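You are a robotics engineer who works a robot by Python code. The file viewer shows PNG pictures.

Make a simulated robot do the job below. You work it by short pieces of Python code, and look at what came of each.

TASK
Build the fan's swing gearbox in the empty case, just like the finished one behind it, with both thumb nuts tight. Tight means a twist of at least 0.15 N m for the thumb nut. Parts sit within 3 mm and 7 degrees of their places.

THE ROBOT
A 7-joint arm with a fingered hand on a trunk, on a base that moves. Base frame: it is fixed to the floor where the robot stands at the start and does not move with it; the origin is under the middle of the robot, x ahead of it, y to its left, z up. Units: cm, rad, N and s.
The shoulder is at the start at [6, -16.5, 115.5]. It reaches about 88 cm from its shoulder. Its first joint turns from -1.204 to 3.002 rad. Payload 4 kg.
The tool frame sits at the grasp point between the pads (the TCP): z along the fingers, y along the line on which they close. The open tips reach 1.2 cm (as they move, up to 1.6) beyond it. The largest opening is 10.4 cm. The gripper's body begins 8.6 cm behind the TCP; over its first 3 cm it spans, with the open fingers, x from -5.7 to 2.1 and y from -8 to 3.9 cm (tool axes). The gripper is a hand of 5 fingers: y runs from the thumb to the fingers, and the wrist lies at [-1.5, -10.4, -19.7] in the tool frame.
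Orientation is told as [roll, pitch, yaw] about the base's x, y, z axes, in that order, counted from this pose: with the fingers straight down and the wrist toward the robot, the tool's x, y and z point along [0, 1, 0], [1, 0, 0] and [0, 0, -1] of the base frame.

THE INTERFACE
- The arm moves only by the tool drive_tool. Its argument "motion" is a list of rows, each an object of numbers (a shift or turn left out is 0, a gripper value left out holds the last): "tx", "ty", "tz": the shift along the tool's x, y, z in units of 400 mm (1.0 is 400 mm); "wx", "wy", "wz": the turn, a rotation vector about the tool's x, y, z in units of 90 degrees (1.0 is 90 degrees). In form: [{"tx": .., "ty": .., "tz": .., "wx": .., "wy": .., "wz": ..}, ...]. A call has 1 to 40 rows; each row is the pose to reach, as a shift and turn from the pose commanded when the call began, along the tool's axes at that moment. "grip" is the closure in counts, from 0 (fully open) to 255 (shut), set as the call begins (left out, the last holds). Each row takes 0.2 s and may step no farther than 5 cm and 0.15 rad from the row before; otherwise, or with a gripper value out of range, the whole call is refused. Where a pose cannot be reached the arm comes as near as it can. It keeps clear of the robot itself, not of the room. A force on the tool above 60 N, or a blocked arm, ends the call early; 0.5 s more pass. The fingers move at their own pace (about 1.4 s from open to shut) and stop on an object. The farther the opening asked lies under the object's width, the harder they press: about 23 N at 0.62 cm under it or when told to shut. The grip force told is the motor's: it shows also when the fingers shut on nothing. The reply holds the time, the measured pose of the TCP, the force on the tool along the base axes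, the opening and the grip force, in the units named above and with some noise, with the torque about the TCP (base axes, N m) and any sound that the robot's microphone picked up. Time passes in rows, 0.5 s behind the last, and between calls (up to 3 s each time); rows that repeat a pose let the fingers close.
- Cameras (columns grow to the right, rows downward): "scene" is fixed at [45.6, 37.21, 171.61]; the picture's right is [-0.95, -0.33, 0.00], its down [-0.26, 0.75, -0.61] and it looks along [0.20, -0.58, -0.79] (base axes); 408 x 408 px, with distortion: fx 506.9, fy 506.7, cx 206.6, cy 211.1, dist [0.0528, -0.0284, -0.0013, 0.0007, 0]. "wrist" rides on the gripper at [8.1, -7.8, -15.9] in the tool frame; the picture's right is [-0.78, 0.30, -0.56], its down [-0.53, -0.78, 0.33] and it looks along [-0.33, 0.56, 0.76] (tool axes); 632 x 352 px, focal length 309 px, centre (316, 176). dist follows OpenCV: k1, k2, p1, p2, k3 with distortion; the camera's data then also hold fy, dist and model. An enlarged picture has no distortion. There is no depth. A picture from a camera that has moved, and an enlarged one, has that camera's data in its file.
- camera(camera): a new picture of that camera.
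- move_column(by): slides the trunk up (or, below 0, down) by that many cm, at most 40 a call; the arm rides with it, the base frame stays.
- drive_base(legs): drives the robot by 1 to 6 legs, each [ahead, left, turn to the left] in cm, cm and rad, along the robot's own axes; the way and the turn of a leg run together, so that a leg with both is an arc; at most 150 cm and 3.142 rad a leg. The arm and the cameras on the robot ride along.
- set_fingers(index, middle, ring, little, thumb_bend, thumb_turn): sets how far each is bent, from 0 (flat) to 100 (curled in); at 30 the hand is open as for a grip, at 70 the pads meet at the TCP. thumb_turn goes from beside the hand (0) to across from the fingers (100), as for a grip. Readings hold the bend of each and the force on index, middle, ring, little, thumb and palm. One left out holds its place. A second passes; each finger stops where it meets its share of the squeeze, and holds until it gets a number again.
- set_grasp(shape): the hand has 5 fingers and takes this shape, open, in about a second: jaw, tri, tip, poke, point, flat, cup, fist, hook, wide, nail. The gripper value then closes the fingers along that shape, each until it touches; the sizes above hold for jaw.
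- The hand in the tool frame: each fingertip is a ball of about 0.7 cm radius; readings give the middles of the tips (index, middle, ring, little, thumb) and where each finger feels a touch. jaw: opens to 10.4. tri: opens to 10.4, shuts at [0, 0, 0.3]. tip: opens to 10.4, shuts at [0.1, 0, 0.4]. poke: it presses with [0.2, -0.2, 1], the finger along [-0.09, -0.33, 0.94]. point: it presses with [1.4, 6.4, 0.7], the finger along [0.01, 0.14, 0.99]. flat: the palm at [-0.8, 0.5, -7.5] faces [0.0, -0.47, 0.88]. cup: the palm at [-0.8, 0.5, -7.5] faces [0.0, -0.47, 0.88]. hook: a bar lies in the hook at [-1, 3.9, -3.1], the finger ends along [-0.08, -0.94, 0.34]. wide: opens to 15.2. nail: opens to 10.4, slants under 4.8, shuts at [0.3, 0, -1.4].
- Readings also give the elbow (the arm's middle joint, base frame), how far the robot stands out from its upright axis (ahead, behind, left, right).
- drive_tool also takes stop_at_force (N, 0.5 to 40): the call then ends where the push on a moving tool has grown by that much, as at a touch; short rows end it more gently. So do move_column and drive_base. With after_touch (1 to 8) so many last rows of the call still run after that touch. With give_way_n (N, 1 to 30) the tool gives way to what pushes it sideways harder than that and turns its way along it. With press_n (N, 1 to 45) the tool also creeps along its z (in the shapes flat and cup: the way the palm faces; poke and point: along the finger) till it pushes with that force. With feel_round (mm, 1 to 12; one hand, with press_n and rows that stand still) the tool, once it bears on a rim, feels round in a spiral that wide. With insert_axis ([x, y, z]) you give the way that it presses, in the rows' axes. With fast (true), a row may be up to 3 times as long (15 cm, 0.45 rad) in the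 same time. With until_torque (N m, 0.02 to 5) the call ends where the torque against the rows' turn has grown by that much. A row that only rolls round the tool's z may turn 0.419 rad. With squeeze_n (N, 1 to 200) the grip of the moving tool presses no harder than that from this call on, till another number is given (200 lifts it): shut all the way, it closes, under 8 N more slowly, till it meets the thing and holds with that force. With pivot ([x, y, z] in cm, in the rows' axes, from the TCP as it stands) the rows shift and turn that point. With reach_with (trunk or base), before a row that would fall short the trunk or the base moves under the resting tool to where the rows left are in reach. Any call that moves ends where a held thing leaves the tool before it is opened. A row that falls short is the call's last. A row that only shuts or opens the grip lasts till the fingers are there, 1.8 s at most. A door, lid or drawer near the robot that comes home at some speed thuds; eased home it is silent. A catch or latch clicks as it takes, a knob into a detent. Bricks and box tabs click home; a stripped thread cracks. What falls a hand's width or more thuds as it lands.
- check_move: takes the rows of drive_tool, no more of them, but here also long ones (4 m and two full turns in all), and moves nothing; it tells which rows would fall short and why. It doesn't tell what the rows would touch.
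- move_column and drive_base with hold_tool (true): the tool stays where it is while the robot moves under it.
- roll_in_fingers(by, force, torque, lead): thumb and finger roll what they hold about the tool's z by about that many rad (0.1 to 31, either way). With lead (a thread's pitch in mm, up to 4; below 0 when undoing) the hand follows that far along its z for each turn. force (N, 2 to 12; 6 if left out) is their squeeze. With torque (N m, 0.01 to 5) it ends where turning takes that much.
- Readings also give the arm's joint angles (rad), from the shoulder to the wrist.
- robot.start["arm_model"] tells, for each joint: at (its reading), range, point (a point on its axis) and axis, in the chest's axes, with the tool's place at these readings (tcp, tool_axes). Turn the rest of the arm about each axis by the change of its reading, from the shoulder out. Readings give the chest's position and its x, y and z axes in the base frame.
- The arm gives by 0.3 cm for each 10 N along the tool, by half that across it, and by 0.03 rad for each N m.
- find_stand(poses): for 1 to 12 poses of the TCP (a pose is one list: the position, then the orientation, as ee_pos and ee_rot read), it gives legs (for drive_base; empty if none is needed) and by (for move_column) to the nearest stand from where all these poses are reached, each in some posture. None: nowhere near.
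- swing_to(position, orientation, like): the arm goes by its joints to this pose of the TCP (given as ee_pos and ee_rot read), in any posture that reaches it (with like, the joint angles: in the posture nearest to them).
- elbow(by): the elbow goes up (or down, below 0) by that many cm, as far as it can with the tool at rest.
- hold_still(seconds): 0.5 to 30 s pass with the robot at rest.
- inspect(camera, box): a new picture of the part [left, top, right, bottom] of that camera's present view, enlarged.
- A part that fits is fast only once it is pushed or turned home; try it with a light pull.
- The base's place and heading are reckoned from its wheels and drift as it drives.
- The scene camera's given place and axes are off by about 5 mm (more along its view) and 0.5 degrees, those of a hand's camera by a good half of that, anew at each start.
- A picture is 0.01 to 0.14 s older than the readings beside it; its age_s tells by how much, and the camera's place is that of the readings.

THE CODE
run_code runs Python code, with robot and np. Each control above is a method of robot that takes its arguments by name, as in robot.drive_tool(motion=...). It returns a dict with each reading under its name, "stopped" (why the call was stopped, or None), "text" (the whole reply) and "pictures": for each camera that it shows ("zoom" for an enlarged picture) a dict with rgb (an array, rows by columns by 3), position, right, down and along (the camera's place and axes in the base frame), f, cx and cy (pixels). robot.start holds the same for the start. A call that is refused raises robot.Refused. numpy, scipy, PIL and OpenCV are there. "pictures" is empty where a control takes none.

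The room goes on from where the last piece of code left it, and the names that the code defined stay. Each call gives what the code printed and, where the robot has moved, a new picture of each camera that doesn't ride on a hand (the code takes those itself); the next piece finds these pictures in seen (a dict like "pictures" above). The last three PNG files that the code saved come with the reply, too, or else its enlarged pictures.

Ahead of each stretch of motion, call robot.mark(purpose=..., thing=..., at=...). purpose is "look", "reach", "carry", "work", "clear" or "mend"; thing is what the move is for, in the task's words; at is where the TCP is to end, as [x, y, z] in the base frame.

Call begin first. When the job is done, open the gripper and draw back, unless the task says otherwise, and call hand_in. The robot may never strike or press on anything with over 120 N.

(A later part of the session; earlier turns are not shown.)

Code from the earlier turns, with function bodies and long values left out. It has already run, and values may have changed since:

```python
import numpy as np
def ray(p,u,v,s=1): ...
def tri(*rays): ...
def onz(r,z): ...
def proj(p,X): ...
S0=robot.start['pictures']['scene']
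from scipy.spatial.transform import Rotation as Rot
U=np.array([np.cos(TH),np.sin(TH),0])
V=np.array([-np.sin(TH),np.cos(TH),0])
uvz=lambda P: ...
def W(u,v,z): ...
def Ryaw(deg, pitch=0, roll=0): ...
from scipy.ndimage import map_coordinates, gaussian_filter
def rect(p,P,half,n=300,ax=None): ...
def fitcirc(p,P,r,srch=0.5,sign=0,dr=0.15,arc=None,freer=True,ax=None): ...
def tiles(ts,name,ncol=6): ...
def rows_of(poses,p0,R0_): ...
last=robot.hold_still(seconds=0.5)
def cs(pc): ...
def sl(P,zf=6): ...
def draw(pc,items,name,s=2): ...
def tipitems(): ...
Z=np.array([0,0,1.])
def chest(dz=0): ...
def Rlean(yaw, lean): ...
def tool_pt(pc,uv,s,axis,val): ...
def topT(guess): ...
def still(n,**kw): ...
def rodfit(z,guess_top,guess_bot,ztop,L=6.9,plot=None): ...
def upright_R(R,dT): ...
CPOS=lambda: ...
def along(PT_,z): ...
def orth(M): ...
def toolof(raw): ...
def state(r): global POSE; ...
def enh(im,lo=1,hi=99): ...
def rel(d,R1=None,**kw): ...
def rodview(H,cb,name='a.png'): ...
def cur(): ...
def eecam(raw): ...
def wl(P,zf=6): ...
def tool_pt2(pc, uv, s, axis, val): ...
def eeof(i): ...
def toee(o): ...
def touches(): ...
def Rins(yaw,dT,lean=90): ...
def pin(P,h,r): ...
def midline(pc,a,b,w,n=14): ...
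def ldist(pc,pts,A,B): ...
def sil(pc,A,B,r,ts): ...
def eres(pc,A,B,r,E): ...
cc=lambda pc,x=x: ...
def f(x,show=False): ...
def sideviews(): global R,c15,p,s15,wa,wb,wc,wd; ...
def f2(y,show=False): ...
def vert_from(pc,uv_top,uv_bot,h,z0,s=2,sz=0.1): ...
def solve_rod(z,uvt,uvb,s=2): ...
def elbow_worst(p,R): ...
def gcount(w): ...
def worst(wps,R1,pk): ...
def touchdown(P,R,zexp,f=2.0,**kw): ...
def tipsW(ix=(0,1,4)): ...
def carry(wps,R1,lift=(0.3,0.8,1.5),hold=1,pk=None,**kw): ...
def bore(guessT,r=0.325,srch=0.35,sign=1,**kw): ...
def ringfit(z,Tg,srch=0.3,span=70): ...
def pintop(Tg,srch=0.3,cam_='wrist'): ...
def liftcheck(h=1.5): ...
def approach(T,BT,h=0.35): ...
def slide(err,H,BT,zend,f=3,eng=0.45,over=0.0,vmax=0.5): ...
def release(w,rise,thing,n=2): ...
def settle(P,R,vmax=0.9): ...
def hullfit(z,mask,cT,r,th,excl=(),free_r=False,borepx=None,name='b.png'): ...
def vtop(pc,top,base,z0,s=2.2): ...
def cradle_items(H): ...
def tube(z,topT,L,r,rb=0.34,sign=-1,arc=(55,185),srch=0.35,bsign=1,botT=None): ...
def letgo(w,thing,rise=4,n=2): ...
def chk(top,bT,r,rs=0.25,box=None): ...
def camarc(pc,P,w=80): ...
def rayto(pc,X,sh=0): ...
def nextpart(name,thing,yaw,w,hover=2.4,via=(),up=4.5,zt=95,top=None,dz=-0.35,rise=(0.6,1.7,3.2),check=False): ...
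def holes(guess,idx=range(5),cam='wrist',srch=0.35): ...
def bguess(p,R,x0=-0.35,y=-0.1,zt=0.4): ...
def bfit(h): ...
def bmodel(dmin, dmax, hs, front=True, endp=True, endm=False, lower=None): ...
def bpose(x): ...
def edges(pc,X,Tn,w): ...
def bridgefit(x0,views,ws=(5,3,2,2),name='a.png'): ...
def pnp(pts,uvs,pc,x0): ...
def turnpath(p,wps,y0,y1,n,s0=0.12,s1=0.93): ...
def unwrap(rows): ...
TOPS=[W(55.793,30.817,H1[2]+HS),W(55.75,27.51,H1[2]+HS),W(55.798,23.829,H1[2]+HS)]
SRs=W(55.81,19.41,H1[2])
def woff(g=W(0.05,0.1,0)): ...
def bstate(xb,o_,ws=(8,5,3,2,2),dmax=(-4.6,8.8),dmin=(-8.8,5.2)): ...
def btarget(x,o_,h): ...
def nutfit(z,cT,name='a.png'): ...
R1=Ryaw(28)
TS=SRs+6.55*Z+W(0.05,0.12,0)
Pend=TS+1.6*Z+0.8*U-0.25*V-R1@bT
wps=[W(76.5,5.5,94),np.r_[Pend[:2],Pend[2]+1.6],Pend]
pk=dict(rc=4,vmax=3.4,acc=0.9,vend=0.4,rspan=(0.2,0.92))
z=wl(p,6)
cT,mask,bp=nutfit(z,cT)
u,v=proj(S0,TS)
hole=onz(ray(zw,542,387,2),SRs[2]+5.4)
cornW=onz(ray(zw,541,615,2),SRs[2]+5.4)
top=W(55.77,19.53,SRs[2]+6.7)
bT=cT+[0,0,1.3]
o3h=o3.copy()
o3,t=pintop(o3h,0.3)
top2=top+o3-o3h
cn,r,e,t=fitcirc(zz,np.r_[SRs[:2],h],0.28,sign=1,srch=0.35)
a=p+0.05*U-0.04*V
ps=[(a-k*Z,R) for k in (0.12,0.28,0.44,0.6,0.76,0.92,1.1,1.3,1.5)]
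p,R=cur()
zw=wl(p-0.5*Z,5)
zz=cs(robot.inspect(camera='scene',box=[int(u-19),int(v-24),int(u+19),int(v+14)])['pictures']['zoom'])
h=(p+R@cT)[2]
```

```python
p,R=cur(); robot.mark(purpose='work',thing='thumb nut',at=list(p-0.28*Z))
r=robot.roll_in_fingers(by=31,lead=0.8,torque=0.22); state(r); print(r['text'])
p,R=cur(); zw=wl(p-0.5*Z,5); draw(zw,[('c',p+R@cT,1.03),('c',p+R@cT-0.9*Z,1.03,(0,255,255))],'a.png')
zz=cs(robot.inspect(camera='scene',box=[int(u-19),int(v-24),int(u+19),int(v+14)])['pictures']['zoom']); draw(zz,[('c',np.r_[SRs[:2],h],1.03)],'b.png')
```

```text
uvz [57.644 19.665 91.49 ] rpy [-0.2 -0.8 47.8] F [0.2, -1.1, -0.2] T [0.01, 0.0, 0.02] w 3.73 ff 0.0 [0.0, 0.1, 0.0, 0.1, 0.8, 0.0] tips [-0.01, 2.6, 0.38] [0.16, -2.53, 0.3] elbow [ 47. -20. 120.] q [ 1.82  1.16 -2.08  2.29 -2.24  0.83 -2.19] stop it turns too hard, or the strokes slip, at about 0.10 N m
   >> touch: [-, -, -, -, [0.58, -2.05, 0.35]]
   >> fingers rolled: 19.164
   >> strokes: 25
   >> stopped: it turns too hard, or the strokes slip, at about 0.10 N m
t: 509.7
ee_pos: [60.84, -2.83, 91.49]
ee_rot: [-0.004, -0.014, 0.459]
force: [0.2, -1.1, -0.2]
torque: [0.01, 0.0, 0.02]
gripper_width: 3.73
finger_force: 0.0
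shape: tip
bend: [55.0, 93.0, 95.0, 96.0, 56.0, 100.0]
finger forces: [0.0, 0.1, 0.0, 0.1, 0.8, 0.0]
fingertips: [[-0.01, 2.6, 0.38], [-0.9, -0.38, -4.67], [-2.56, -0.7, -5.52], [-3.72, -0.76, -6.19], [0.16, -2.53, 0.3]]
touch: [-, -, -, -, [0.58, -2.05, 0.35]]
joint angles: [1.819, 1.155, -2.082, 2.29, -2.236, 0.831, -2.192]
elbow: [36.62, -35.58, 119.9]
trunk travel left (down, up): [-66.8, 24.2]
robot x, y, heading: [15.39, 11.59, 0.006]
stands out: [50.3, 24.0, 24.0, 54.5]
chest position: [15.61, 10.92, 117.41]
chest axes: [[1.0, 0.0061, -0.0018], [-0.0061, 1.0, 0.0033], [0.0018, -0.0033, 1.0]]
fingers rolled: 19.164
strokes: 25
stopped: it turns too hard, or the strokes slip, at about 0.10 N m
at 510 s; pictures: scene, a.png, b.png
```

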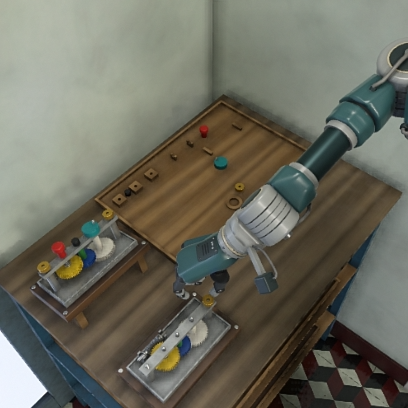

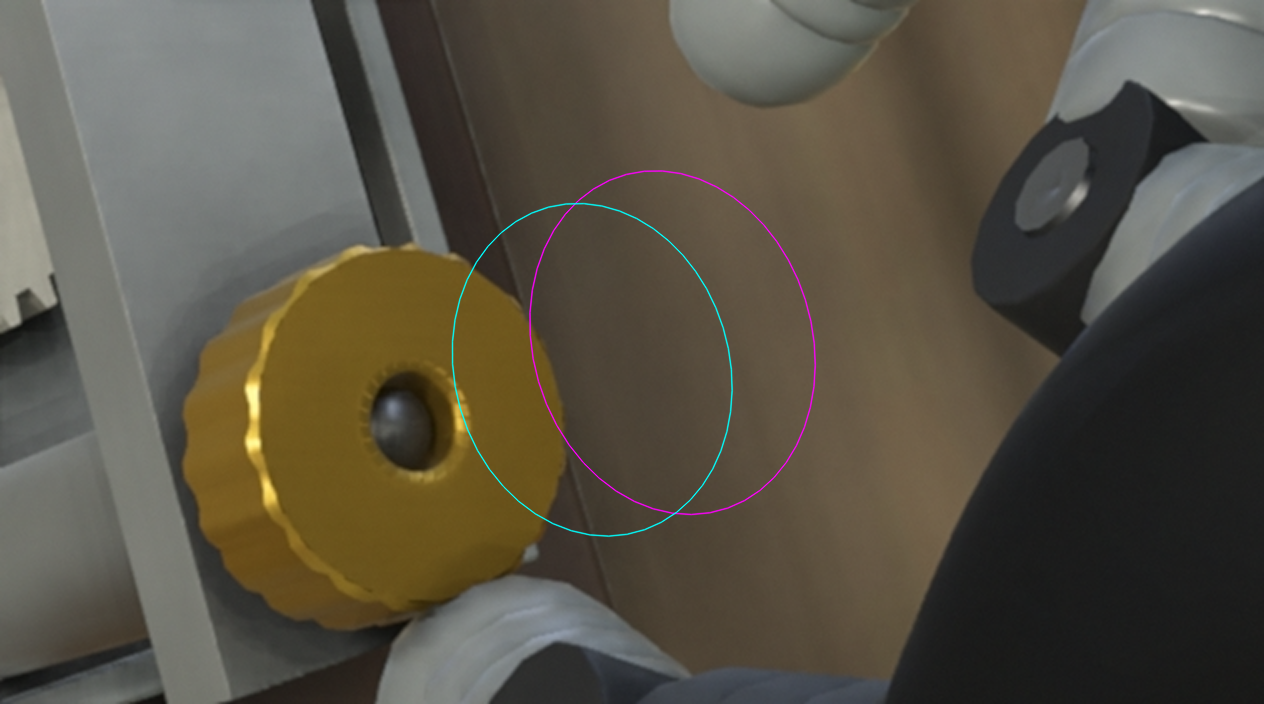

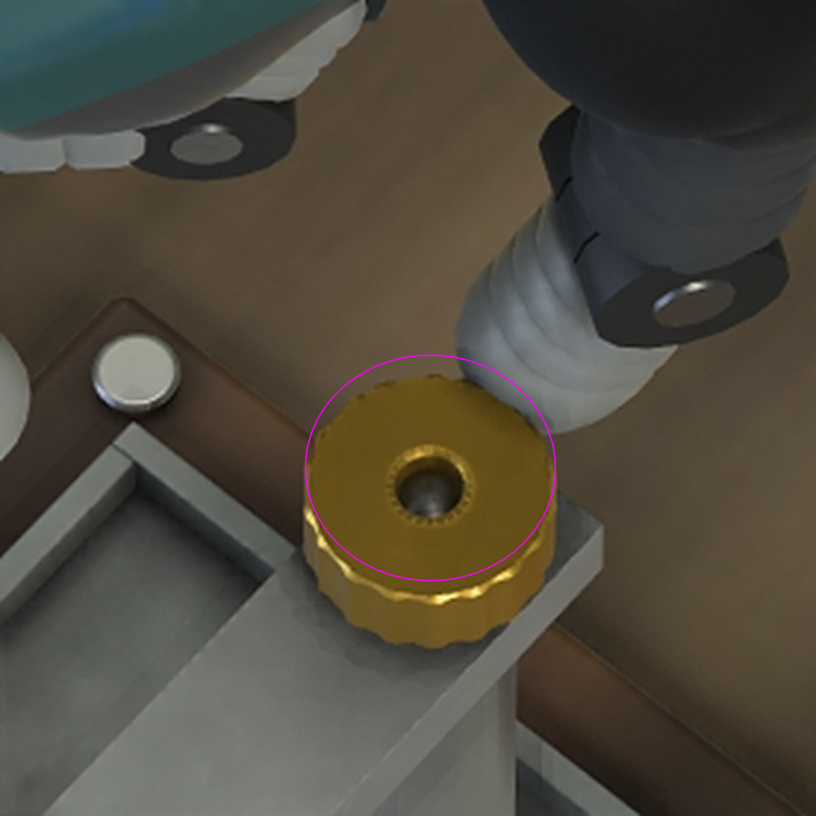

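```python
p,R=cur(); o3,t=pintop(TOPS[2],0.4); o3s,t=pintop(TOPS[2],0.4,cam_='scene'); o_=o3-o3s; print(uvz(o_))
g=SRs+6.6*Z; zw=wl(g,6); zs=sl(g,6)
a,ra,e,t1=fitcirc(zw,g+o_,1.03,sign=0,srch=0.3); b,rb,e,t2=fitcirc(zs,g,1.03,sign=0,srch=0.2); a2,_,_,t3=fitcirc(zw,a,0.28,sign=1,srch=0.15); b2,_,_,t4=fitcirc(zs,b,0.28,sign=1,srch=0.15); tiles([t1,t2,t3,t4],'t.png')
print(uvz(a-o_),uvz(b),uvz(a2-o_),uvz(b2)); print(uvz(tri(rayto(zw,a2,o_),rayto(zs,b2))[0]-SRs))
```

```text
top [55.837 24.03  90.857] score 48
top [55.792 23.838 90.857] score 21
[0.045 0.192 0.   ]
[55.872 19.448 91.127] [55.856 19.384 91.127] [55.86  19.452 91.127] [55.821 19.434 91.127]
[-0.004  0.045  6.672]
at 510 s; pictures: t.png
```

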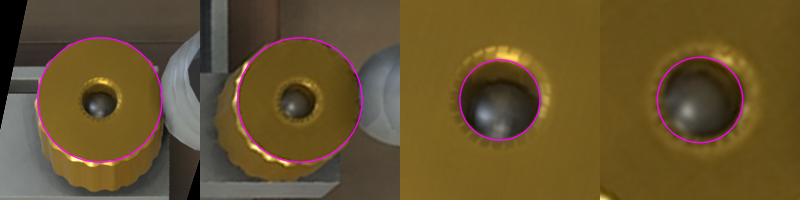

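```python
NR=W(55.85,19.64,91.2)
robot.mark(purpose='mend',thing='thumb nut',at=list(NR-0.05*Z))
state(robot.set_grasp(shape='tri'))
R1=Ryaw(14); P=NR-0.02*Z-R1@np.array([-0.02,0.03,0]); p,R=cur(); rv=Rot.from_matrix(R1@R.T).as_rotvec()
ps=[(p+(P-p)*a+Z*b,Rot.from_rotvec(rv*c).as_matrix()@R) for a,b,c in ((0.15,0.05,0.1),(0.45,0.15,0.3),(0.75,0.22,0.52),(0.95,0.22,0.74),(1,0.15,0.92),(1,0.05,1),(1,0,1),(1,0,1))]
state(robot.drive_tool(motion=rows_of(ps,p,R),grip=gcount(3.5)))
p,R=cur(); zw=wl(p,4); c,r,e,t=fitcirc(zw,NR,0.28,sign=1,srch=0.35); print('nut in tool',R.T@(c-p),last['fingertips'],last['finger forces']); draw(zw,[('c',c,1.03)]+tipitems(),'a.png')
```

```text
uvz [57.692 19.652 91.29 ] rpy [-0.2 -0.8 47.8] F [0.4, 0.6, 0.1] T [-0.01, 0.0, 0.0] w 9.3 ff 0.1 [0.1, 0.0, 0.1, 0.0, 0.0, 0.0] tips [0.67, 5.82, 0.26] [0.0, -5.9, 0.04] elbow [ 47. -20. 120.] q [ 1.82  1.16 -2.08  2.29 -2.24  0.83 -2.19] stop None
uvz [55.736 19.515 91.25 ] rpy [-0.1 -0.1 13.7] F [1.0, 1.0, -0.1] T [0.0, 0.02, 0.0] w 3.57 ff 0.0 [0.0, 0.0, 0.0, 0.0, 0.1, 0.0] tips [0.83, 2.34, 0.38] [0.02, -2.54, 0.39] elbow [ 51. -14. 119.] q [ 1.75  0.98 -2.01  2.4  -2.38  1.36 -1.41] stop None
   >> joints allow a turn about the tool's z of: [5.061, -1.047]
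nut in tool [-0.032  0.114  0.05 ] [[0.83, 2.34, 0.38], [-0.89, 2.43, 0.38], [-2.44, -0.69, -5.48], [-3.56, -0.96, -6.19], [0.02, -2.54, 0.39]] [0.0, 0.0, 0.0, 0.0, 0.1, 0.0]
at 513 s; pictures: scene, a.png
```

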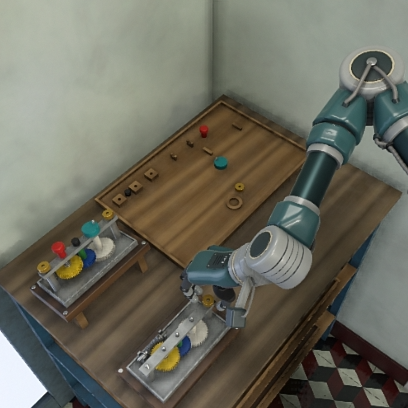

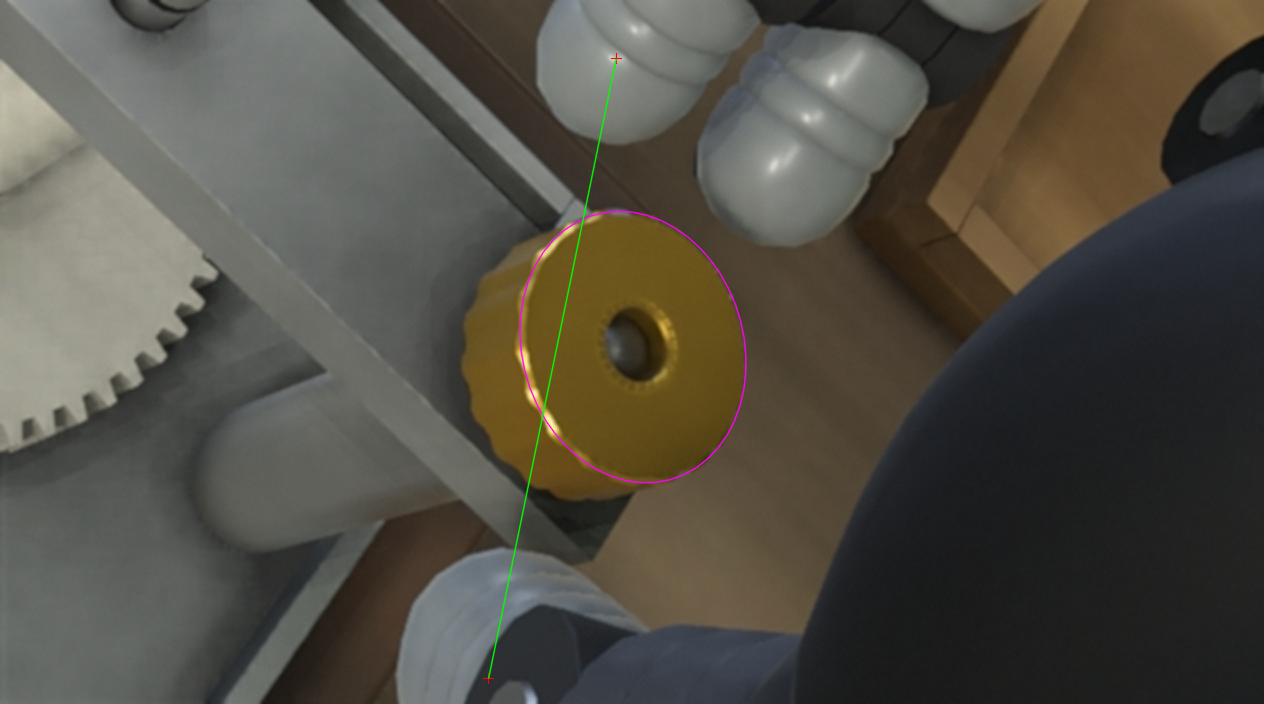

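```python
p,R=cur(); a=p-0.15*Z+0.05*R[:,1]
state(robot.drive_tool(motion=rows_of([(a,R)]*7,p,R),grip=255,squeeze_n=22)); print(last['text'])
p,R=cur(); zw=wl(p,4); c,r,e,t=fitcirc(zw,NR,0.28,sign=1,srch=0.35); NT=R.T@(c-p); print('nut in tool',NT); draw(zw,[('c',c,1.03)]+tipitems(),'a.png'); ZN0=sl(NR,6)
```

```text
uvz [55.814 19.535 91.06 ] rpy [-0.2 -0.1 13.7] F [0.8, -1.8, 0.8] T [0.0, -0.04, -0.03] w 1.22 ff 15.3 [8.8, 8.6, 0.0, 0.0, 14.6, 0.0] tips [0.88, 1.16, 0.39] [0.02, -1.53, 0.28] elbow [ 51. -14. 120.] q [ 1.75  0.98 -2.01  2.4  -2.39  1.36 -1.41] stop None
   >> mean force: [0.39, -0.63, 0.14]
   >> touch: [[0.91, 0.94, 0.52], [-0.6, 0.67, 0.45], -, -, [0.05, -1.02, 0.35]]
   >> joints allow a turn about the tool's z of: [5.061, -1.047]
t: 514.5
ee_pos: [59.09, -2.28, 91.06]
ee_rot: [-0.003, -0.002, -0.136]
force: [0.8, -1.8, 0.8]
mean force: [0.39, -0.63, 0.14]
torque: [0.0, -0.04, -0.03]
gripper_width: 1.22
finger_force: 15.3
shape: tri
bend: [66.0, 68.0, 98.0, 99.0, 63.0, 100.0]
finger forces: [8.8, 8.6, 0.0, 0.0, 14.6, 0.0]
fingertips: [[0.88, 1.16, 0.39], [-0.95, 0.96, 0.42], [-2.5, -0.75, -5.94], [-3.63, -0.82, -6.56], [0.02, -1.53, 0.28]]
touch: [[0.91, 0.94, 0.52], [-0.6, 0.67, 0.45], -, -, [0.05, -1.02, 0.35]]
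joint angles: [1.749, 0.976, -2.011, 2.403, -2.389, 1.36, -1.41]
elbow: [42.19, -32.18, 119.73]
joints allow a turn about the tool's z of: [5.061, -1.047]
trunk travel left (down, up): [-66.4, 24.6]
robot x, y, heading: [15.39, 11.58, 0.006]
stands out: [48.6, 24.0, 24.0, 51.2]
chest position: [15.63, 10.8, 116.86]
chest axes: [[1.0, 0.0057, -0.002], [-0.0057, 1.0, 0.0032], [0.002, -0.0032, 1.0]]
nut in tool [ 0.058  0.024 -0.14 ]
at 514 s; pictures: scene, a.png
```

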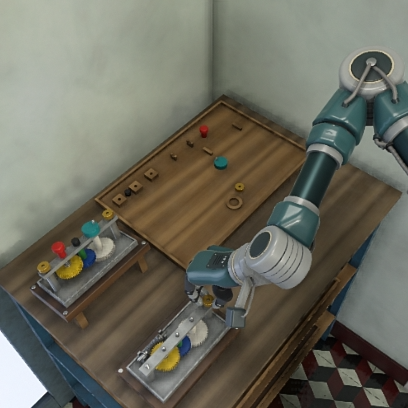

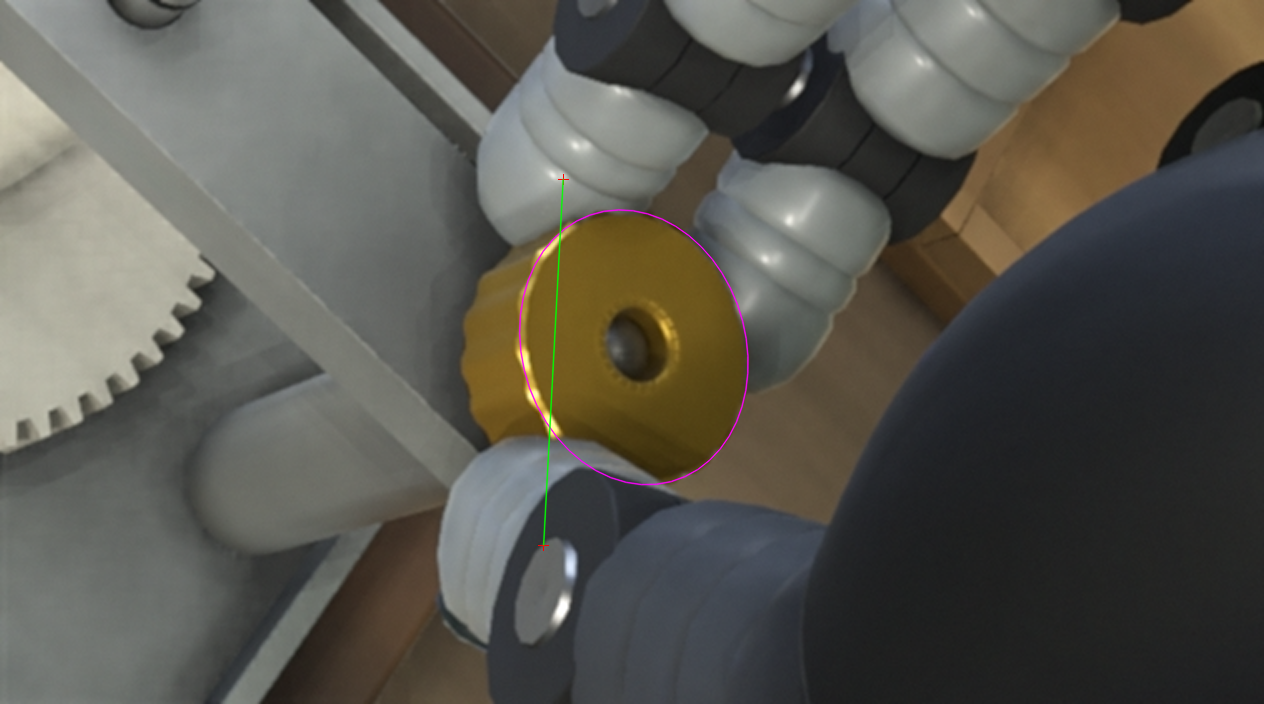

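```python
p,R=cur(); robot.mark(purpose='work',thing='thumb nut',at=list(p))
def twist(n,step,tq,NT,dz=0.0,pre=0):
    p,R=cur(); c=p+R@NT; ps=[]
    for k in [0]*pre+list(range(1,n+1)):
        Q=Rot.from_rotvec(-step*k*Z).as_matrix(); ps.append((c+Q@(p-c)+dz*Z,Q@R))
    r=robot.drive_tool(motion=rows_of(ps,p,R),until_torque=tq,grip=255,squeeze_n=200); state(r); print(r['text']); return r
r=twist(12,0.06,0.2,NT,dz=0.05,pre=2)
p,R=cur(); zw=wl(p,4); c,rr,e,t=fitcirc(zw,NR,0.28,sign=1,srch=0.5); print('nut in tool',R.T@(c-p)); draw(zw,[('c',c,1.03)]+tipitems(),'a.png'); ZN1=sl(NR,6)
tiles([rect(a,SRs+6.67*Z,1.6,400) for a in (ZN0,ZN1)],'t.png')
```

```text
uvz [55.685 19.345 91.05 ] rpy [-0.3 -0.2 -9.3] F [-4.2, -4.7, 0.4] T [-0.02, 0.06, 0.1] w 1.0 ff 23.1 [18.9, 19.8, 0.0, 0.1, 21.6, 0.1] tips [0.76, 1.36, 0.4] [0.24, -1.55, 0.28] elbow [ 53. -10. 119.] q [ 1.69  0.82 -1.94  2.35 -2.27  1.66 -1.02] stop stopped in row 10: the torque grew by the amount asked; the commanded pose is now the measured one
   >> touch: [[0.55, 1.06, 0.43], [-0.61, 0.51, 0.32], -, -, [0.31, -1.04, 0.21]]
   >> joints allow a turn about the tool's z of: [4.538, -1.396]
   >> stopped in row 10: the torque grew by the amount asked; the commanded pose is now the measured one
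t: 517.4
ee_pos: [58.9, -2.41, 91.05]
ee_rot: [-0.005, -0.004, -0.537]
force: [-4.2, -4.7, 0.4]
torque: [-0.02, 0.06, 0.1]
gripper_width: 1.0
finger_force: 23.1
shape: tri
bend: [65.0, 70.0, 100.0, 100.0, 63.0, 100.0]
finger forces: [18.9, 19.8, 0.0, 0.1, 21.6, 0.1]
fingertips: [[0.76, 1.36, 0.4], [-1.06, 0.65, 0.34], [-2.53, -0.43, -6.61], [-3.76, -0.55, -7.12], [0.24, -1.55, 0.28]]
touch: [[0.55, 1.06, 0.43], [-0.61, 0.51, 0.32], -, -, [0.31, -1.04, 0.21]]
joint angles: [1.693, 0.822, -1.937, 2.354, -2.267, 1.66, -1.019]
elbow: [45.87, -28.7, 119.12]
joints allow a turn about the tool's z of: [4.538, -1.396]
trunk travel left (down, up): [-66.4, 24.6]
robot x, y, heading: [15.37, 11.58, 0.006]
stands out: [47.8, 24.0, 24.0, 47.8]
chest position: [15.54, 10.93, 116.91]
chest axes: [[1.0, 0.005, -0.0015], [-0.005, 1.0, 0.0034], [0.0015, -0.0034, 1.0]]
stopped in row 10: the torque grew by the amount asked; the commanded pose is now the measured one
nut in tool [ 0.167  0.065 -0.151]
at 517 s; pictures: scene, a.png, t.png
```

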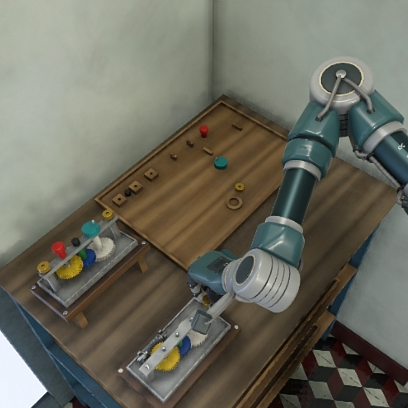

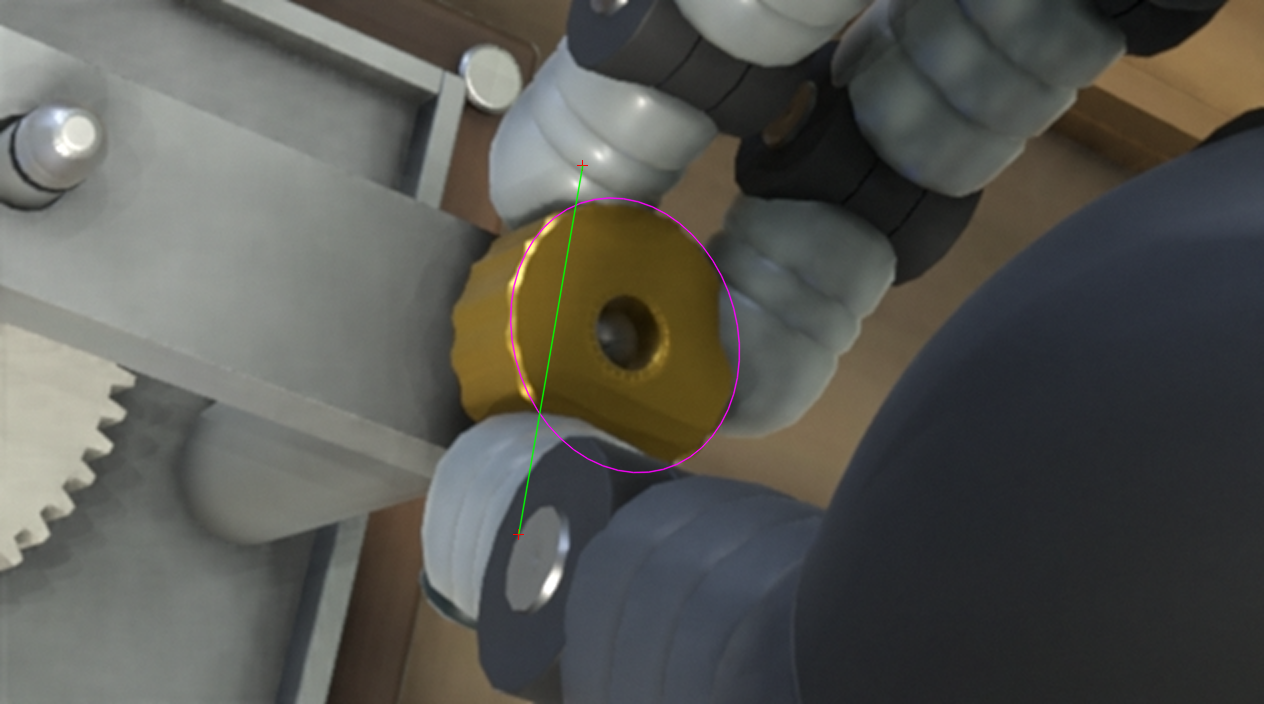

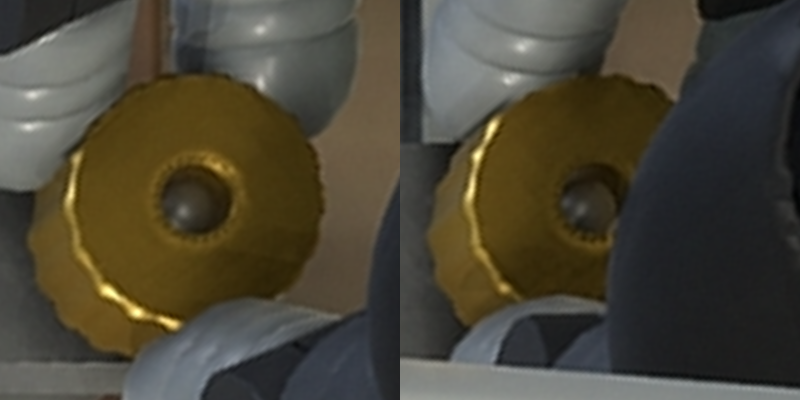

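```python
p,R=cur(); NT=R.T@(c-p); sh=np.array([-0.06,-0.07,0]); c0=p+R@NT; ps=[]
for k in (1,2,3,4,4):
    Q=Rot.from_rotvec(-0.04*k*Z).as_matrix(); ps.append((c0+Q@(p-c0)+sh*min(1,k/2),Q@R))
r=robot.drive_tool(motion=rows_of(ps,p,R),until_torque=0.2); state(r); print(r['text'])
p,R=cur(); zw=wl(p,4); c,rr,e,t=fitcirc(zw,NR,0.28,sign=1,srch=0.5); print('nut in tool',R.T@(c-p)); draw(zw,[('c',c,1.03)]+tipitems(),'a.png'); ZN2=sl(NR,6)
tiles([rect(a,SRs+6.67*Z,1.6,400) for a in (ZN0,ZN1,ZN2)],'t.png')
```

```text
uvz [55.719 19.476 91.01 ] rpy [ -0.4  -0.1 -18.3] F [-3.8, -0.9, 0.1] T [-0.03, -0.04, 0.07] w 1.01 ff 22.5 [16.4, 16.4, 0.1, 0.0, 21.3, 0.0] tips [0.85, 1.18, 0.42] [-0.12, -1.44, 0.22] elbow [ 54.  -8. 119.] q [ 1.67  0.77 -1.91  2.31 -2.2   1.75 -0.88] stop None
   >> touch: [[0.53, 0.84, 0.43], [-0.69, 0.64, 0.34], -, -, [0.0, -0.96, 0.21]]
   >> joints allow a turn about the tool's z of: [4.538, -1.571]
t: 518.6
ee_pos: [58.98, -2.3, 91.01]
ee_rot: [-0.007, -0.002, -0.694]
force: [-3.8, -0.9, 0.1]
torque: [-0.03, -0.04, 0.07]
gripper_width: 1.01
finger_force: 22.5
shape: tri
bend: [66.0, 70.0, 100.0, 100.0, 63.0, 100.0]
finger forces: [16.4, 16.4, 0.1, 0.0, 21.3, 0.0]
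fingertips: [[0.85, 1.18, 0.42], [-1.01, 0.82, 0.23], [-2.53, -0.43, -6.61], [-3.76, -0.55, -7.12], [-0.12, -1.44, 0.22]]
touch: [[0.53, 0.84, 0.43], [-0.69, 0.64, 0.34], -, -, [0.0, -0.96, 0.21]]
joint angles: [1.672, 0.771, -1.906, 2.314, -2.196, 1.751, -0.881]
elbow: [47.39, -27.58, 118.96]
joints allow a turn about the tool's z of: [4.538, -1.571]
trunk travel left (down, up): [-66.4, 24.6]
robot x, y, heading: [15.39, 11.59, 0.008]
stands out: [47.7, 24.0, 24.0, 46.4]
chest position: [15.58, 10.96, 116.89]
chest axes: [[1.0, 0.0062, -0.0014], [-0.0062, 1.0, 0.0026], [0.0014, -0.0026, 1.0]]
nut in tool [ 0.127  0.04  -0.191]
at 519 s; pictures: scene, a.png, t.png
```

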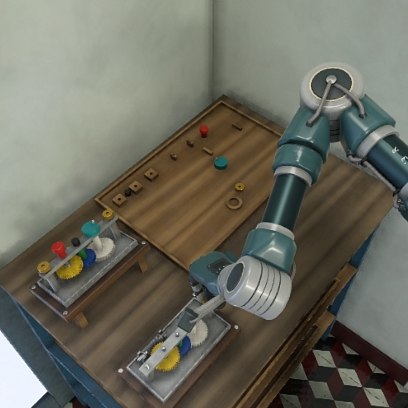

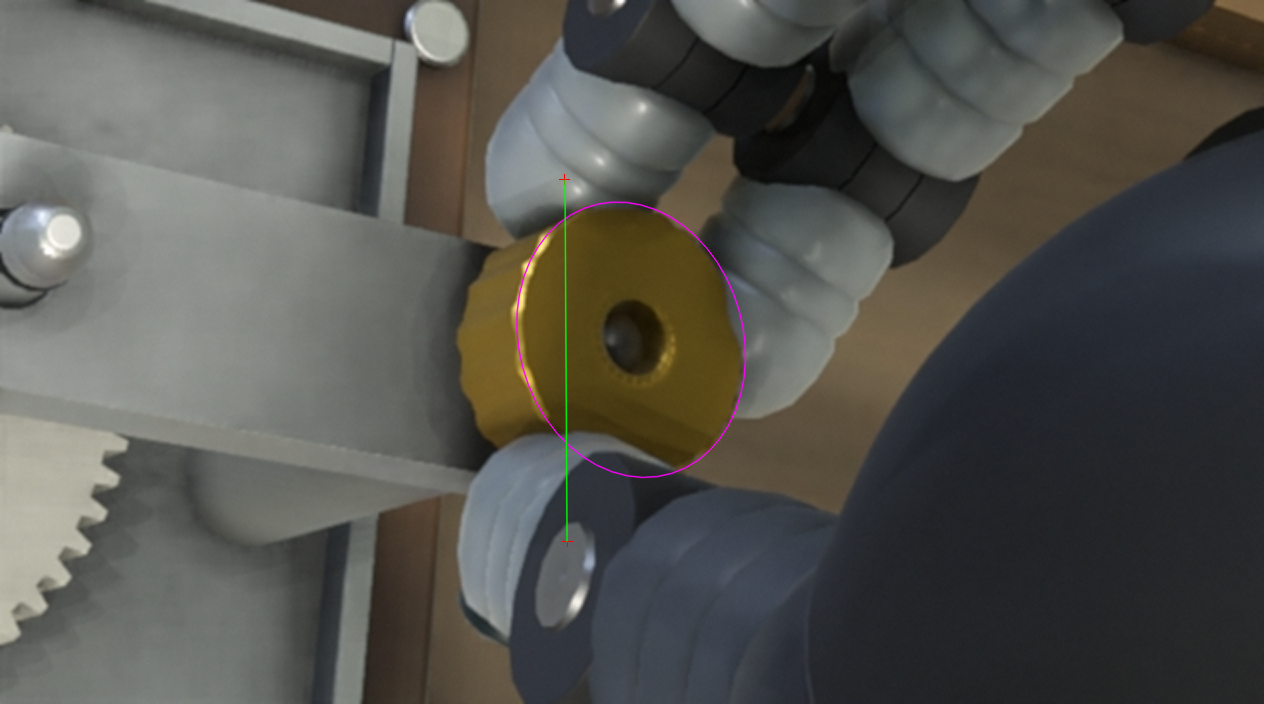

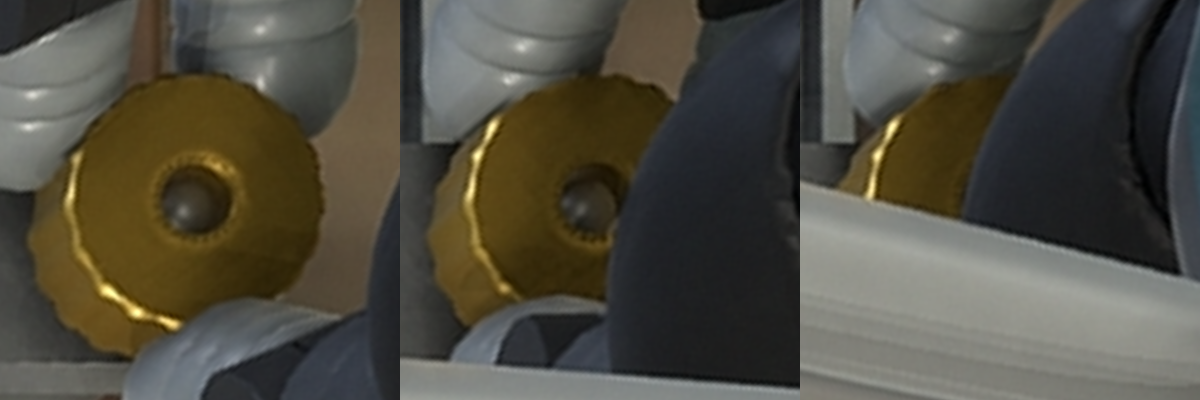

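```python
def regrip(c,yaw0,yaw1,z,w=3.0,oT=np.array([0.03,0.05,0])):
    p,R=cur(); n=int(np.ceil(abs(yaw1-yaw0)/7.0)); ps=[(p,R)]*2
    for k in range(1,n+1):
        f=k/n; Rk=Ryaw(yaw0+(yaw1-yaw0)*f); ps.append((np.r_[(c-Rk@oT)[:2],p[2]+(z-p[2])*min(1,2*f)],Rk))
    ps.append(ps[-1]); return state(robot.drive_tool(motion=rows_of(ps,p,R),grip=gcount(w)))
p,R=cur(); regrip(c,-18.3,26,p[2]+0.15)
p,R=cur(); zw=wl(p,6); c,rr,e,t=fitcirc(zw,NR,0.28,sign=1,srch=0.35); print('nut in tool',R.T@(c-p)); 
def phase(pc,cc,zrel=-0.87,arc=60,N=20):
    """knurl phase from the lower silhouette on the camera's side"""
    d=pc['position']-cc; a0=np.arctan2(d@V,d@U); th=a0+np.radians(np.linspace(-arc,arc,241)); rr=np.linspace(0.9,1.15,51)
    X=cc+zrel*Z+rr[None,:,None]*(np.cos(th)[:,None,None]*U+np.sin(th)[:,None,None]*V); uv=proj(pc,X); g=gaussian_filter(pc['rgb'].astype(float),(0.6,0.6,0))
    s=np.stack([map_coordinates(g[...,k],[uv[...,1],uv[...,0]],order=1) for k in range(3)],-1); y=np.clip((1-s[...,2]/(s[...,0]+1)-0.1)/0.6,0,1).sum(1)*0.005
    y=y-np.polyval(np.polyfit(th-a0,y,4),th-a0); amp=[(abs((y*np.exp(-1j*n*th)).sum())*2/len(th),n) for n in range(12,30)]; a,n=max(amp)
    z_=(y*np.exp(-1j*N*th)).sum(); return round(float(np.degrees(-np.angle(z_))/N%(360/N)),1),n,round(a,3)
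print(phase(zw,c)); ZN3=sl(NR,6); cs_=SRs+6.67*Z+0.04*V
for a in (ZN0,ZN1,ZN3): print(phase(a,cs_,arc=35))
draw(zw,[('c',c,1.03)],'a.png'); tiles([rect(a,SRs+6.67*Z,1.6,400) for a in (ZN0,ZN1,ZN2,ZN3)],'t.png')
```

```text
uvz [55.782 19.534 91.33 ] rpy [ 0.1 -0.4 25.5] F [-0.7, -0.1, -1.0] T [-0.02, 0.01, -0.02] w 3.02 ff 0.0 [0.1, 0.0, 0.0, 0.0, 0.0, 0.1] tips [0.92, 2.2, 0.43] [0.01, -2.39, 0.33] elbow [ 49. -17. 120.] q [ 1.76  1.06 -2.02  2.4  -2.4   1.19 -1.64] stop None
   >> joints allow a turn about the tool's z of: [5.236, -0.698]
nut in tool [-0.053  0.039  0.13 ]
(8.1, 18, np.float64(0.017))
(7.1, 18, np.float64(0.011))
(7.2, 16, np.float64(0.021))
(6.3, 18, np.float64(0.012))
at 522 s; pictures: scene, a.png, t.png
```

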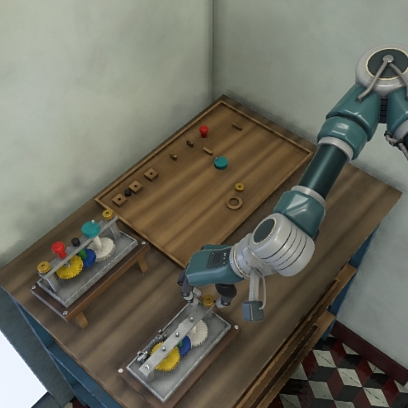

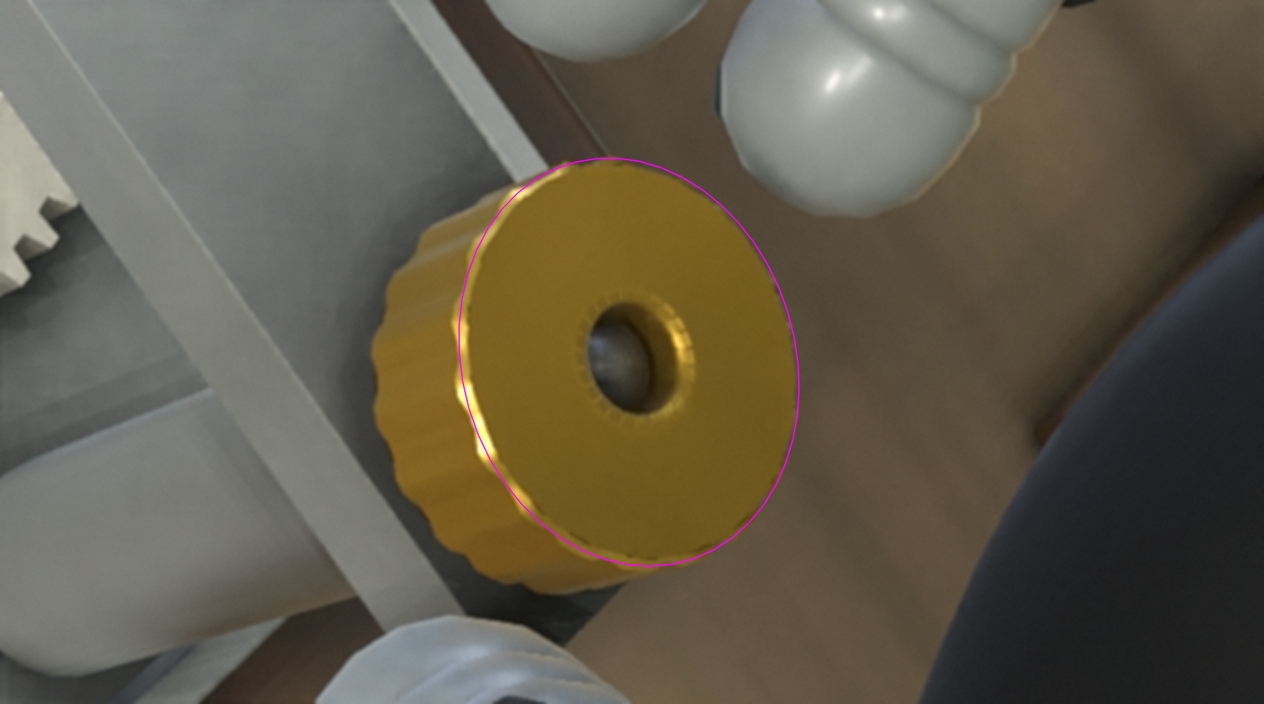

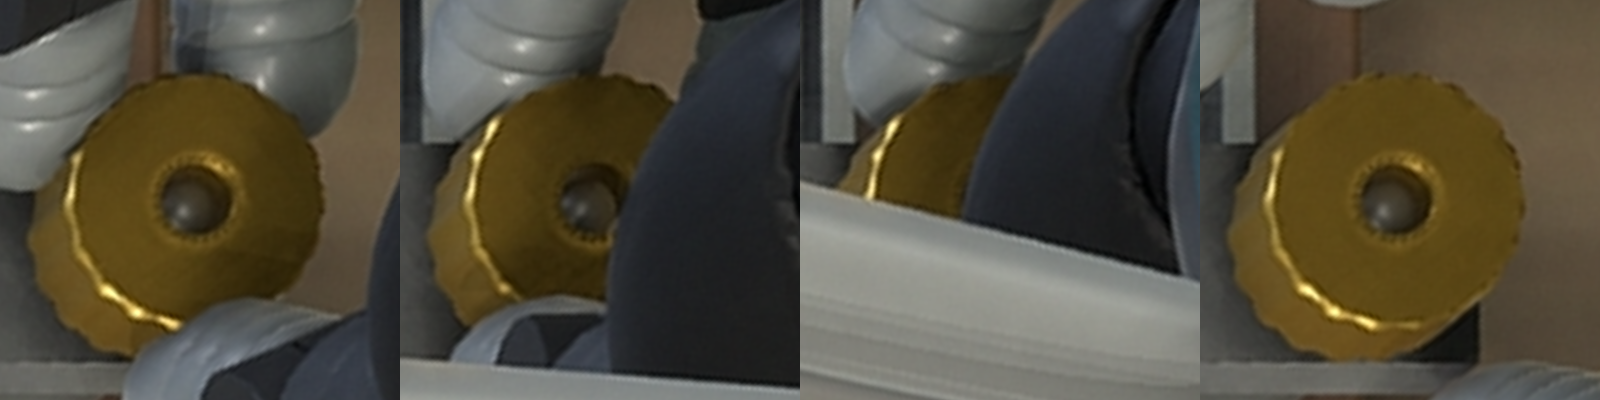

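```python
PH0=phase(zw,c,N=18); print(PH0,phase(ZN3,cs_,arc=45,N=18))
p,R=cur(); a=p-0.12*Z-0.05*R[:,0]
state(robot.drive_tool(motion=rows_of([(a,R)]*7,p,R),grip=255,squeeze_n=200)); print(last['finger forces'])
p,R=cur(); zw=wl(p,6); c,rr,e,t=fitcirc(zw,NR,0.28,sign=1,srch=0.35); NT=R.T@(c-p); print('nut in tool',NT); T0=last['torque'][2]
def nudge(ang,NT,n=2):
    p,R=cur(); c=p+R@NT; ps=[]
    for k in range(1,n+1):
        Q=Rot.from_rotvec(-ang*k/n*Z).as_matrix(); ps.append((c+Q@(p-c),Q@R))
    return state(robot.drive_tool(motion=rows_of(ps,p,R)))
for i in range(4):
    nudge(0.1 if i==0 else 0.06,NT); print('Tz',last['torque'][2],last['finger forces'])
    if last['torque'][2]>=0.2: break
p,R=cur(); zw=wl(p,6); c,rr,e,t=fitcirc(zw,NR,0.28,sign=1,srch=0.35); print(phase(zw,c-0*Z,arc=40,N=18)); draw(zw,[],'a.png'); print(phase(sl(NR,6),cs_,arc=45,N=18))
```

```text
(11.6, 18, np.float64(0.017)) (12.7, 18, np.float64(0.013))
uvz [55.836 19.533 91.23 ] rpy [ 0.1 -0.4 25.5] F [-1.3, 1.6, 1.5] T [0.01, -0.05, -0.02] w 0.91 ff 19.1 [10.2, 7.7, 0.0, 0.1, 17.0, 0.1] tips [0.95, 1.13, 0.54] [0.13, -1.59, 0.35] elbow [ 49. -17. 119.] q [ 1.76  1.06 -2.02  2.4  -2.4   1.19 -1.64] stop None
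   >> mean force: [-0.39, 0.72, 0.37]
   >> touch: [[0.64, 0.77, 0.4], [-0.59, 0.68, 0.35], -, -, [0.05, -1.1, 0.28]]
   >> joints allow a turn about the tool's z of: [5.236, -0.698]
[10.2, 7.7, 0.0, 0.1, 17.0, 0.1]
nut in tool [-0.043 -0.009  0.03 ]
uvz [55.723 19.575 91.24 ] rpy [ 0.3 -0.3 20. ] F [-0.2, 3.1, 1.2] T [0.02, 0.0, 0.05] w 0.91 ff 23.5 [14.4, 10.4, 0.0, 0.0, 21.7, 0.0] tips [0.82, 1.05, 0.42] [-0.07, -1.46, 0.31] elbow [ 50. -16. 119.] q [ 1.74  1.03 -2.    2.41 -2.4   1.27 -1.54] stop None
   >> touch: [[0.6, 0.84, 0.51], [-0.72, 0.86, 0.46], -, -, [-0.1, -0.93, 0.3]]
   >> joints allow a turn about the tool's z of: [5.061, -0.873]
Tz 0.05 [14.4, 10.4, 0.0, 0.0, 21.7, 0.0]
uvz [55.709 19.612 91.24 ] rpy [ 0.2 -0.6 16.6] F [0.8, 3.3, 0.7] T [0.03, 0.01, 0.06] w 0.91 ff 22.5 [13.2, 11.6, 0.0, 0.0, 21.9, 0.0] tips [0.82, 1.05, 0.42] [-0.16, -1.49, 0.31] elbow [ 51. -16. 119.] q [ 1.74  1.   -2.    2.41 -2.41  1.33 -1.46] stop None
   >> touch: [[0.56, 0.79, 0.38], [-0.83, 0.79, 0.38], -, -, [-0.16, -0.95, 0.29]]
   >> joints allow a turn about the tool's z of: [5.061, -0.873]
Tz 0.06 [13.2, 11.6, 0.0, 0.0, 21.9, 0.0]
uvz [55.723 19.629 91.24 ] rpy [ 0.3 -0.1 13.4] F [-0.6, 3.9, 0.5] T [0.03, -0.02, 0.08] w 0.9 ff 22.8 [13.3, 11.5, 0.1, 0.0, 22.5, 0.0] tips [0.82, 1.05, 0.42] [-0.32, -1.48, 0.26] elbow [ 51. -15. 119.] q [ 1.73  0.98 -1.98  2.41 -2.39  1.37 -1.41] stop None
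   >> touch: [[0.57, 0.82, 0.47], [-0.78, 0.78, 0.34], -, -, [-0.14, -0.94, 0.31]]
   >> joints allow a turn about the tool's z of: [5.061, -1.047]
Tz 0.08 [13.3, 11.5, 0.1, 0.0, 22.5, 0.0]
uvz [55.734 19.601 91.24 ] rpy [ 0.4 -0.5 10.2] F [0.0, 4.3, 0.7] T [-0.01, -0.06, 0.13] w 0.91 ff 22.9 [14.4, 10.9, 0.1, 0.0, 22.5, 0.0] tips [0.82, 1.05, 0.42] [-0.32, -1.48, 0.26] elbow [ 51. -14. 119.] q [ 1.72  0.96 -1.98  2.4  -2.39  1.42 -1.35] stop None
   >> touch: [[0.56, 0.75, 0.42], [-0.68, 0.82, 0.32], -, -, [-0.17, -1.01, 0.31]]
   >> joints allow a turn about the tool's z of: [4.887, -1.047]
Tz 0.13 [14.4, 10.9, 0.1, 0.0, 22.5, 0.0]
(8.8, 20, np.float64(0.022))
(10.5, 19, np.float64(0.013))
at 527 s; pictures: scene, a.png
```

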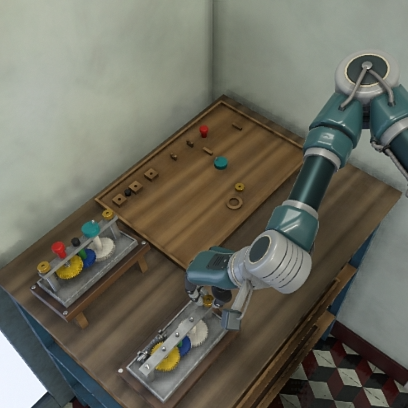

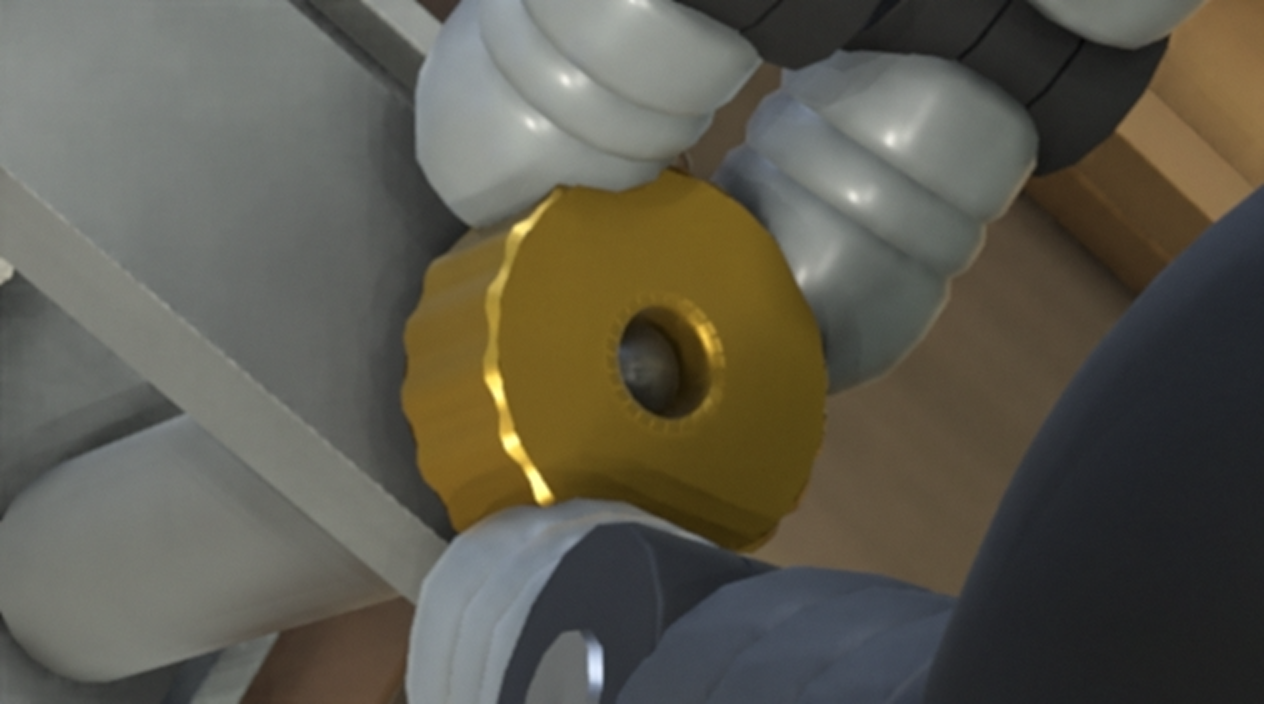

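```python
def nudge(ang,NT,n=2,sh=0):
    p,R=cur(); c=p+R@NT; ps=[]
    for k in range(1,n+1):
        Q=Rot.from_rotvec(-ang*k/n*Z).as_matrix(); ps.append((c+Q@(p-c)+sh*k/n,Q@R))
    return state(robot.drive_tool(motion=rows_of(ps,p,R)))
for i in range(3):
    F=np.array(last['force']); nudge(0.08,NT,sh=np.r_[F[:2],0]*0.012); print('Tz',last['torque'][2],last['finger forces'])
    p,R=cur(); zw=wl(p,6); c,rr,e,t=fitcirc(zw,NR,0.28,sign=1,srch=0.35); print(phase(zw,c,arc=40,N=18),R.T@(c-p))
    if last['torque'][2]>=0.21: break
draw(zw,[],'a.png')
```

```text
uvz [55.84  19.825 91.21 ] rpy [-0.2 -0.3  4.9] F [-2.5, 1.4, 0.2] T [-0.02, -0.04, 0.12] w 0.9 ff 23.3 [14.9, 10.6, 0.0, 0.1, 23.6, 0.0] tips [0.86, 1.03, 0.47] [-0.43, -1.57, 0.32] elbow [ 52. -13. 119.] q [ 1.71  0.92 -1.96  2.39 -2.36  1.5  -1.26] stop None
   >> touch: [[0.55, 0.75, 0.4], [-0.7, 0.86, 0.38], -, -, [-0.22, -1.0, 0.26]]
   >> joints allow a turn about the tool's z of: [4.887, -1.222]
Tz 0.12 [14.9, 10.6, 0.0, 0.1, 23.6, 0.0]
(8.4, 20, np.float64(0.014)) [-0.196  0.026  0.011]
uvz [55.839 19.771 91.19 ] rpy [ 0.1 -0.3  0.5] F [-1.0, 0.8, 0.6] T [0.0, -0.03, 0.13] w 0.91 ff 22.9 [17.3, 11.3, 0.0, 0.1, 23.1, 0.1] tips [0.86, 1.03, 0.47] [-0.37, -1.45, 0.29] elbow [ 52. -12. 119.] q [ 1.7   0.89 -1.95  2.38 -2.34  1.55 -1.19] stop None
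   >> touch: [[0.56, 0.8, 0.41], [-0.7, 0.85, 0.25], -, -, [-0.19, -0.99, 0.27]]
   >> joints allow a turn about the tool's z of: [4.712, -1.222]
Tz 0.13 [17.3, 11.3, 0.0, 0.1, 23.1, 0.1]
(6.3, 21, np.float64(0.013)) [-0.145  0.04  -0.01 ]
uvz [55.805 19.532 91.18 ] rpy [ 0.2 -0.3 -4.2] F [-1.8, 0.5, 0.6] T [0.03, -0.01, 0.12] w 0.83 ff 23.3 [17.4, 10.5, 0.0, 0.0, 23.5, 0.0] tips [0.86, 1.12, 0.38] [-0.16, -1.42, 0.25] elbow [ 53. -11. 119.] q [ 1.69  0.86 -1.93  2.37 -2.31  1.61 -1.11] stop None
   >> touch: [[0.57, 0.91, 0.41], [-0.66, 0.81, 0.32], -, -, [-0.12, -0.94, 0.32]]
   >> joints allow a turn about the tool's z of: [4.712, -1.396]
Tz 0.12 [17.4, 10.5, 0.0, 0.0, 23.5, 0.0]
(4.4, 15, np.float64(0.015)) [-0.104  0.096 -0.02 ]
at 529 s; pictures: scene, a.png
```

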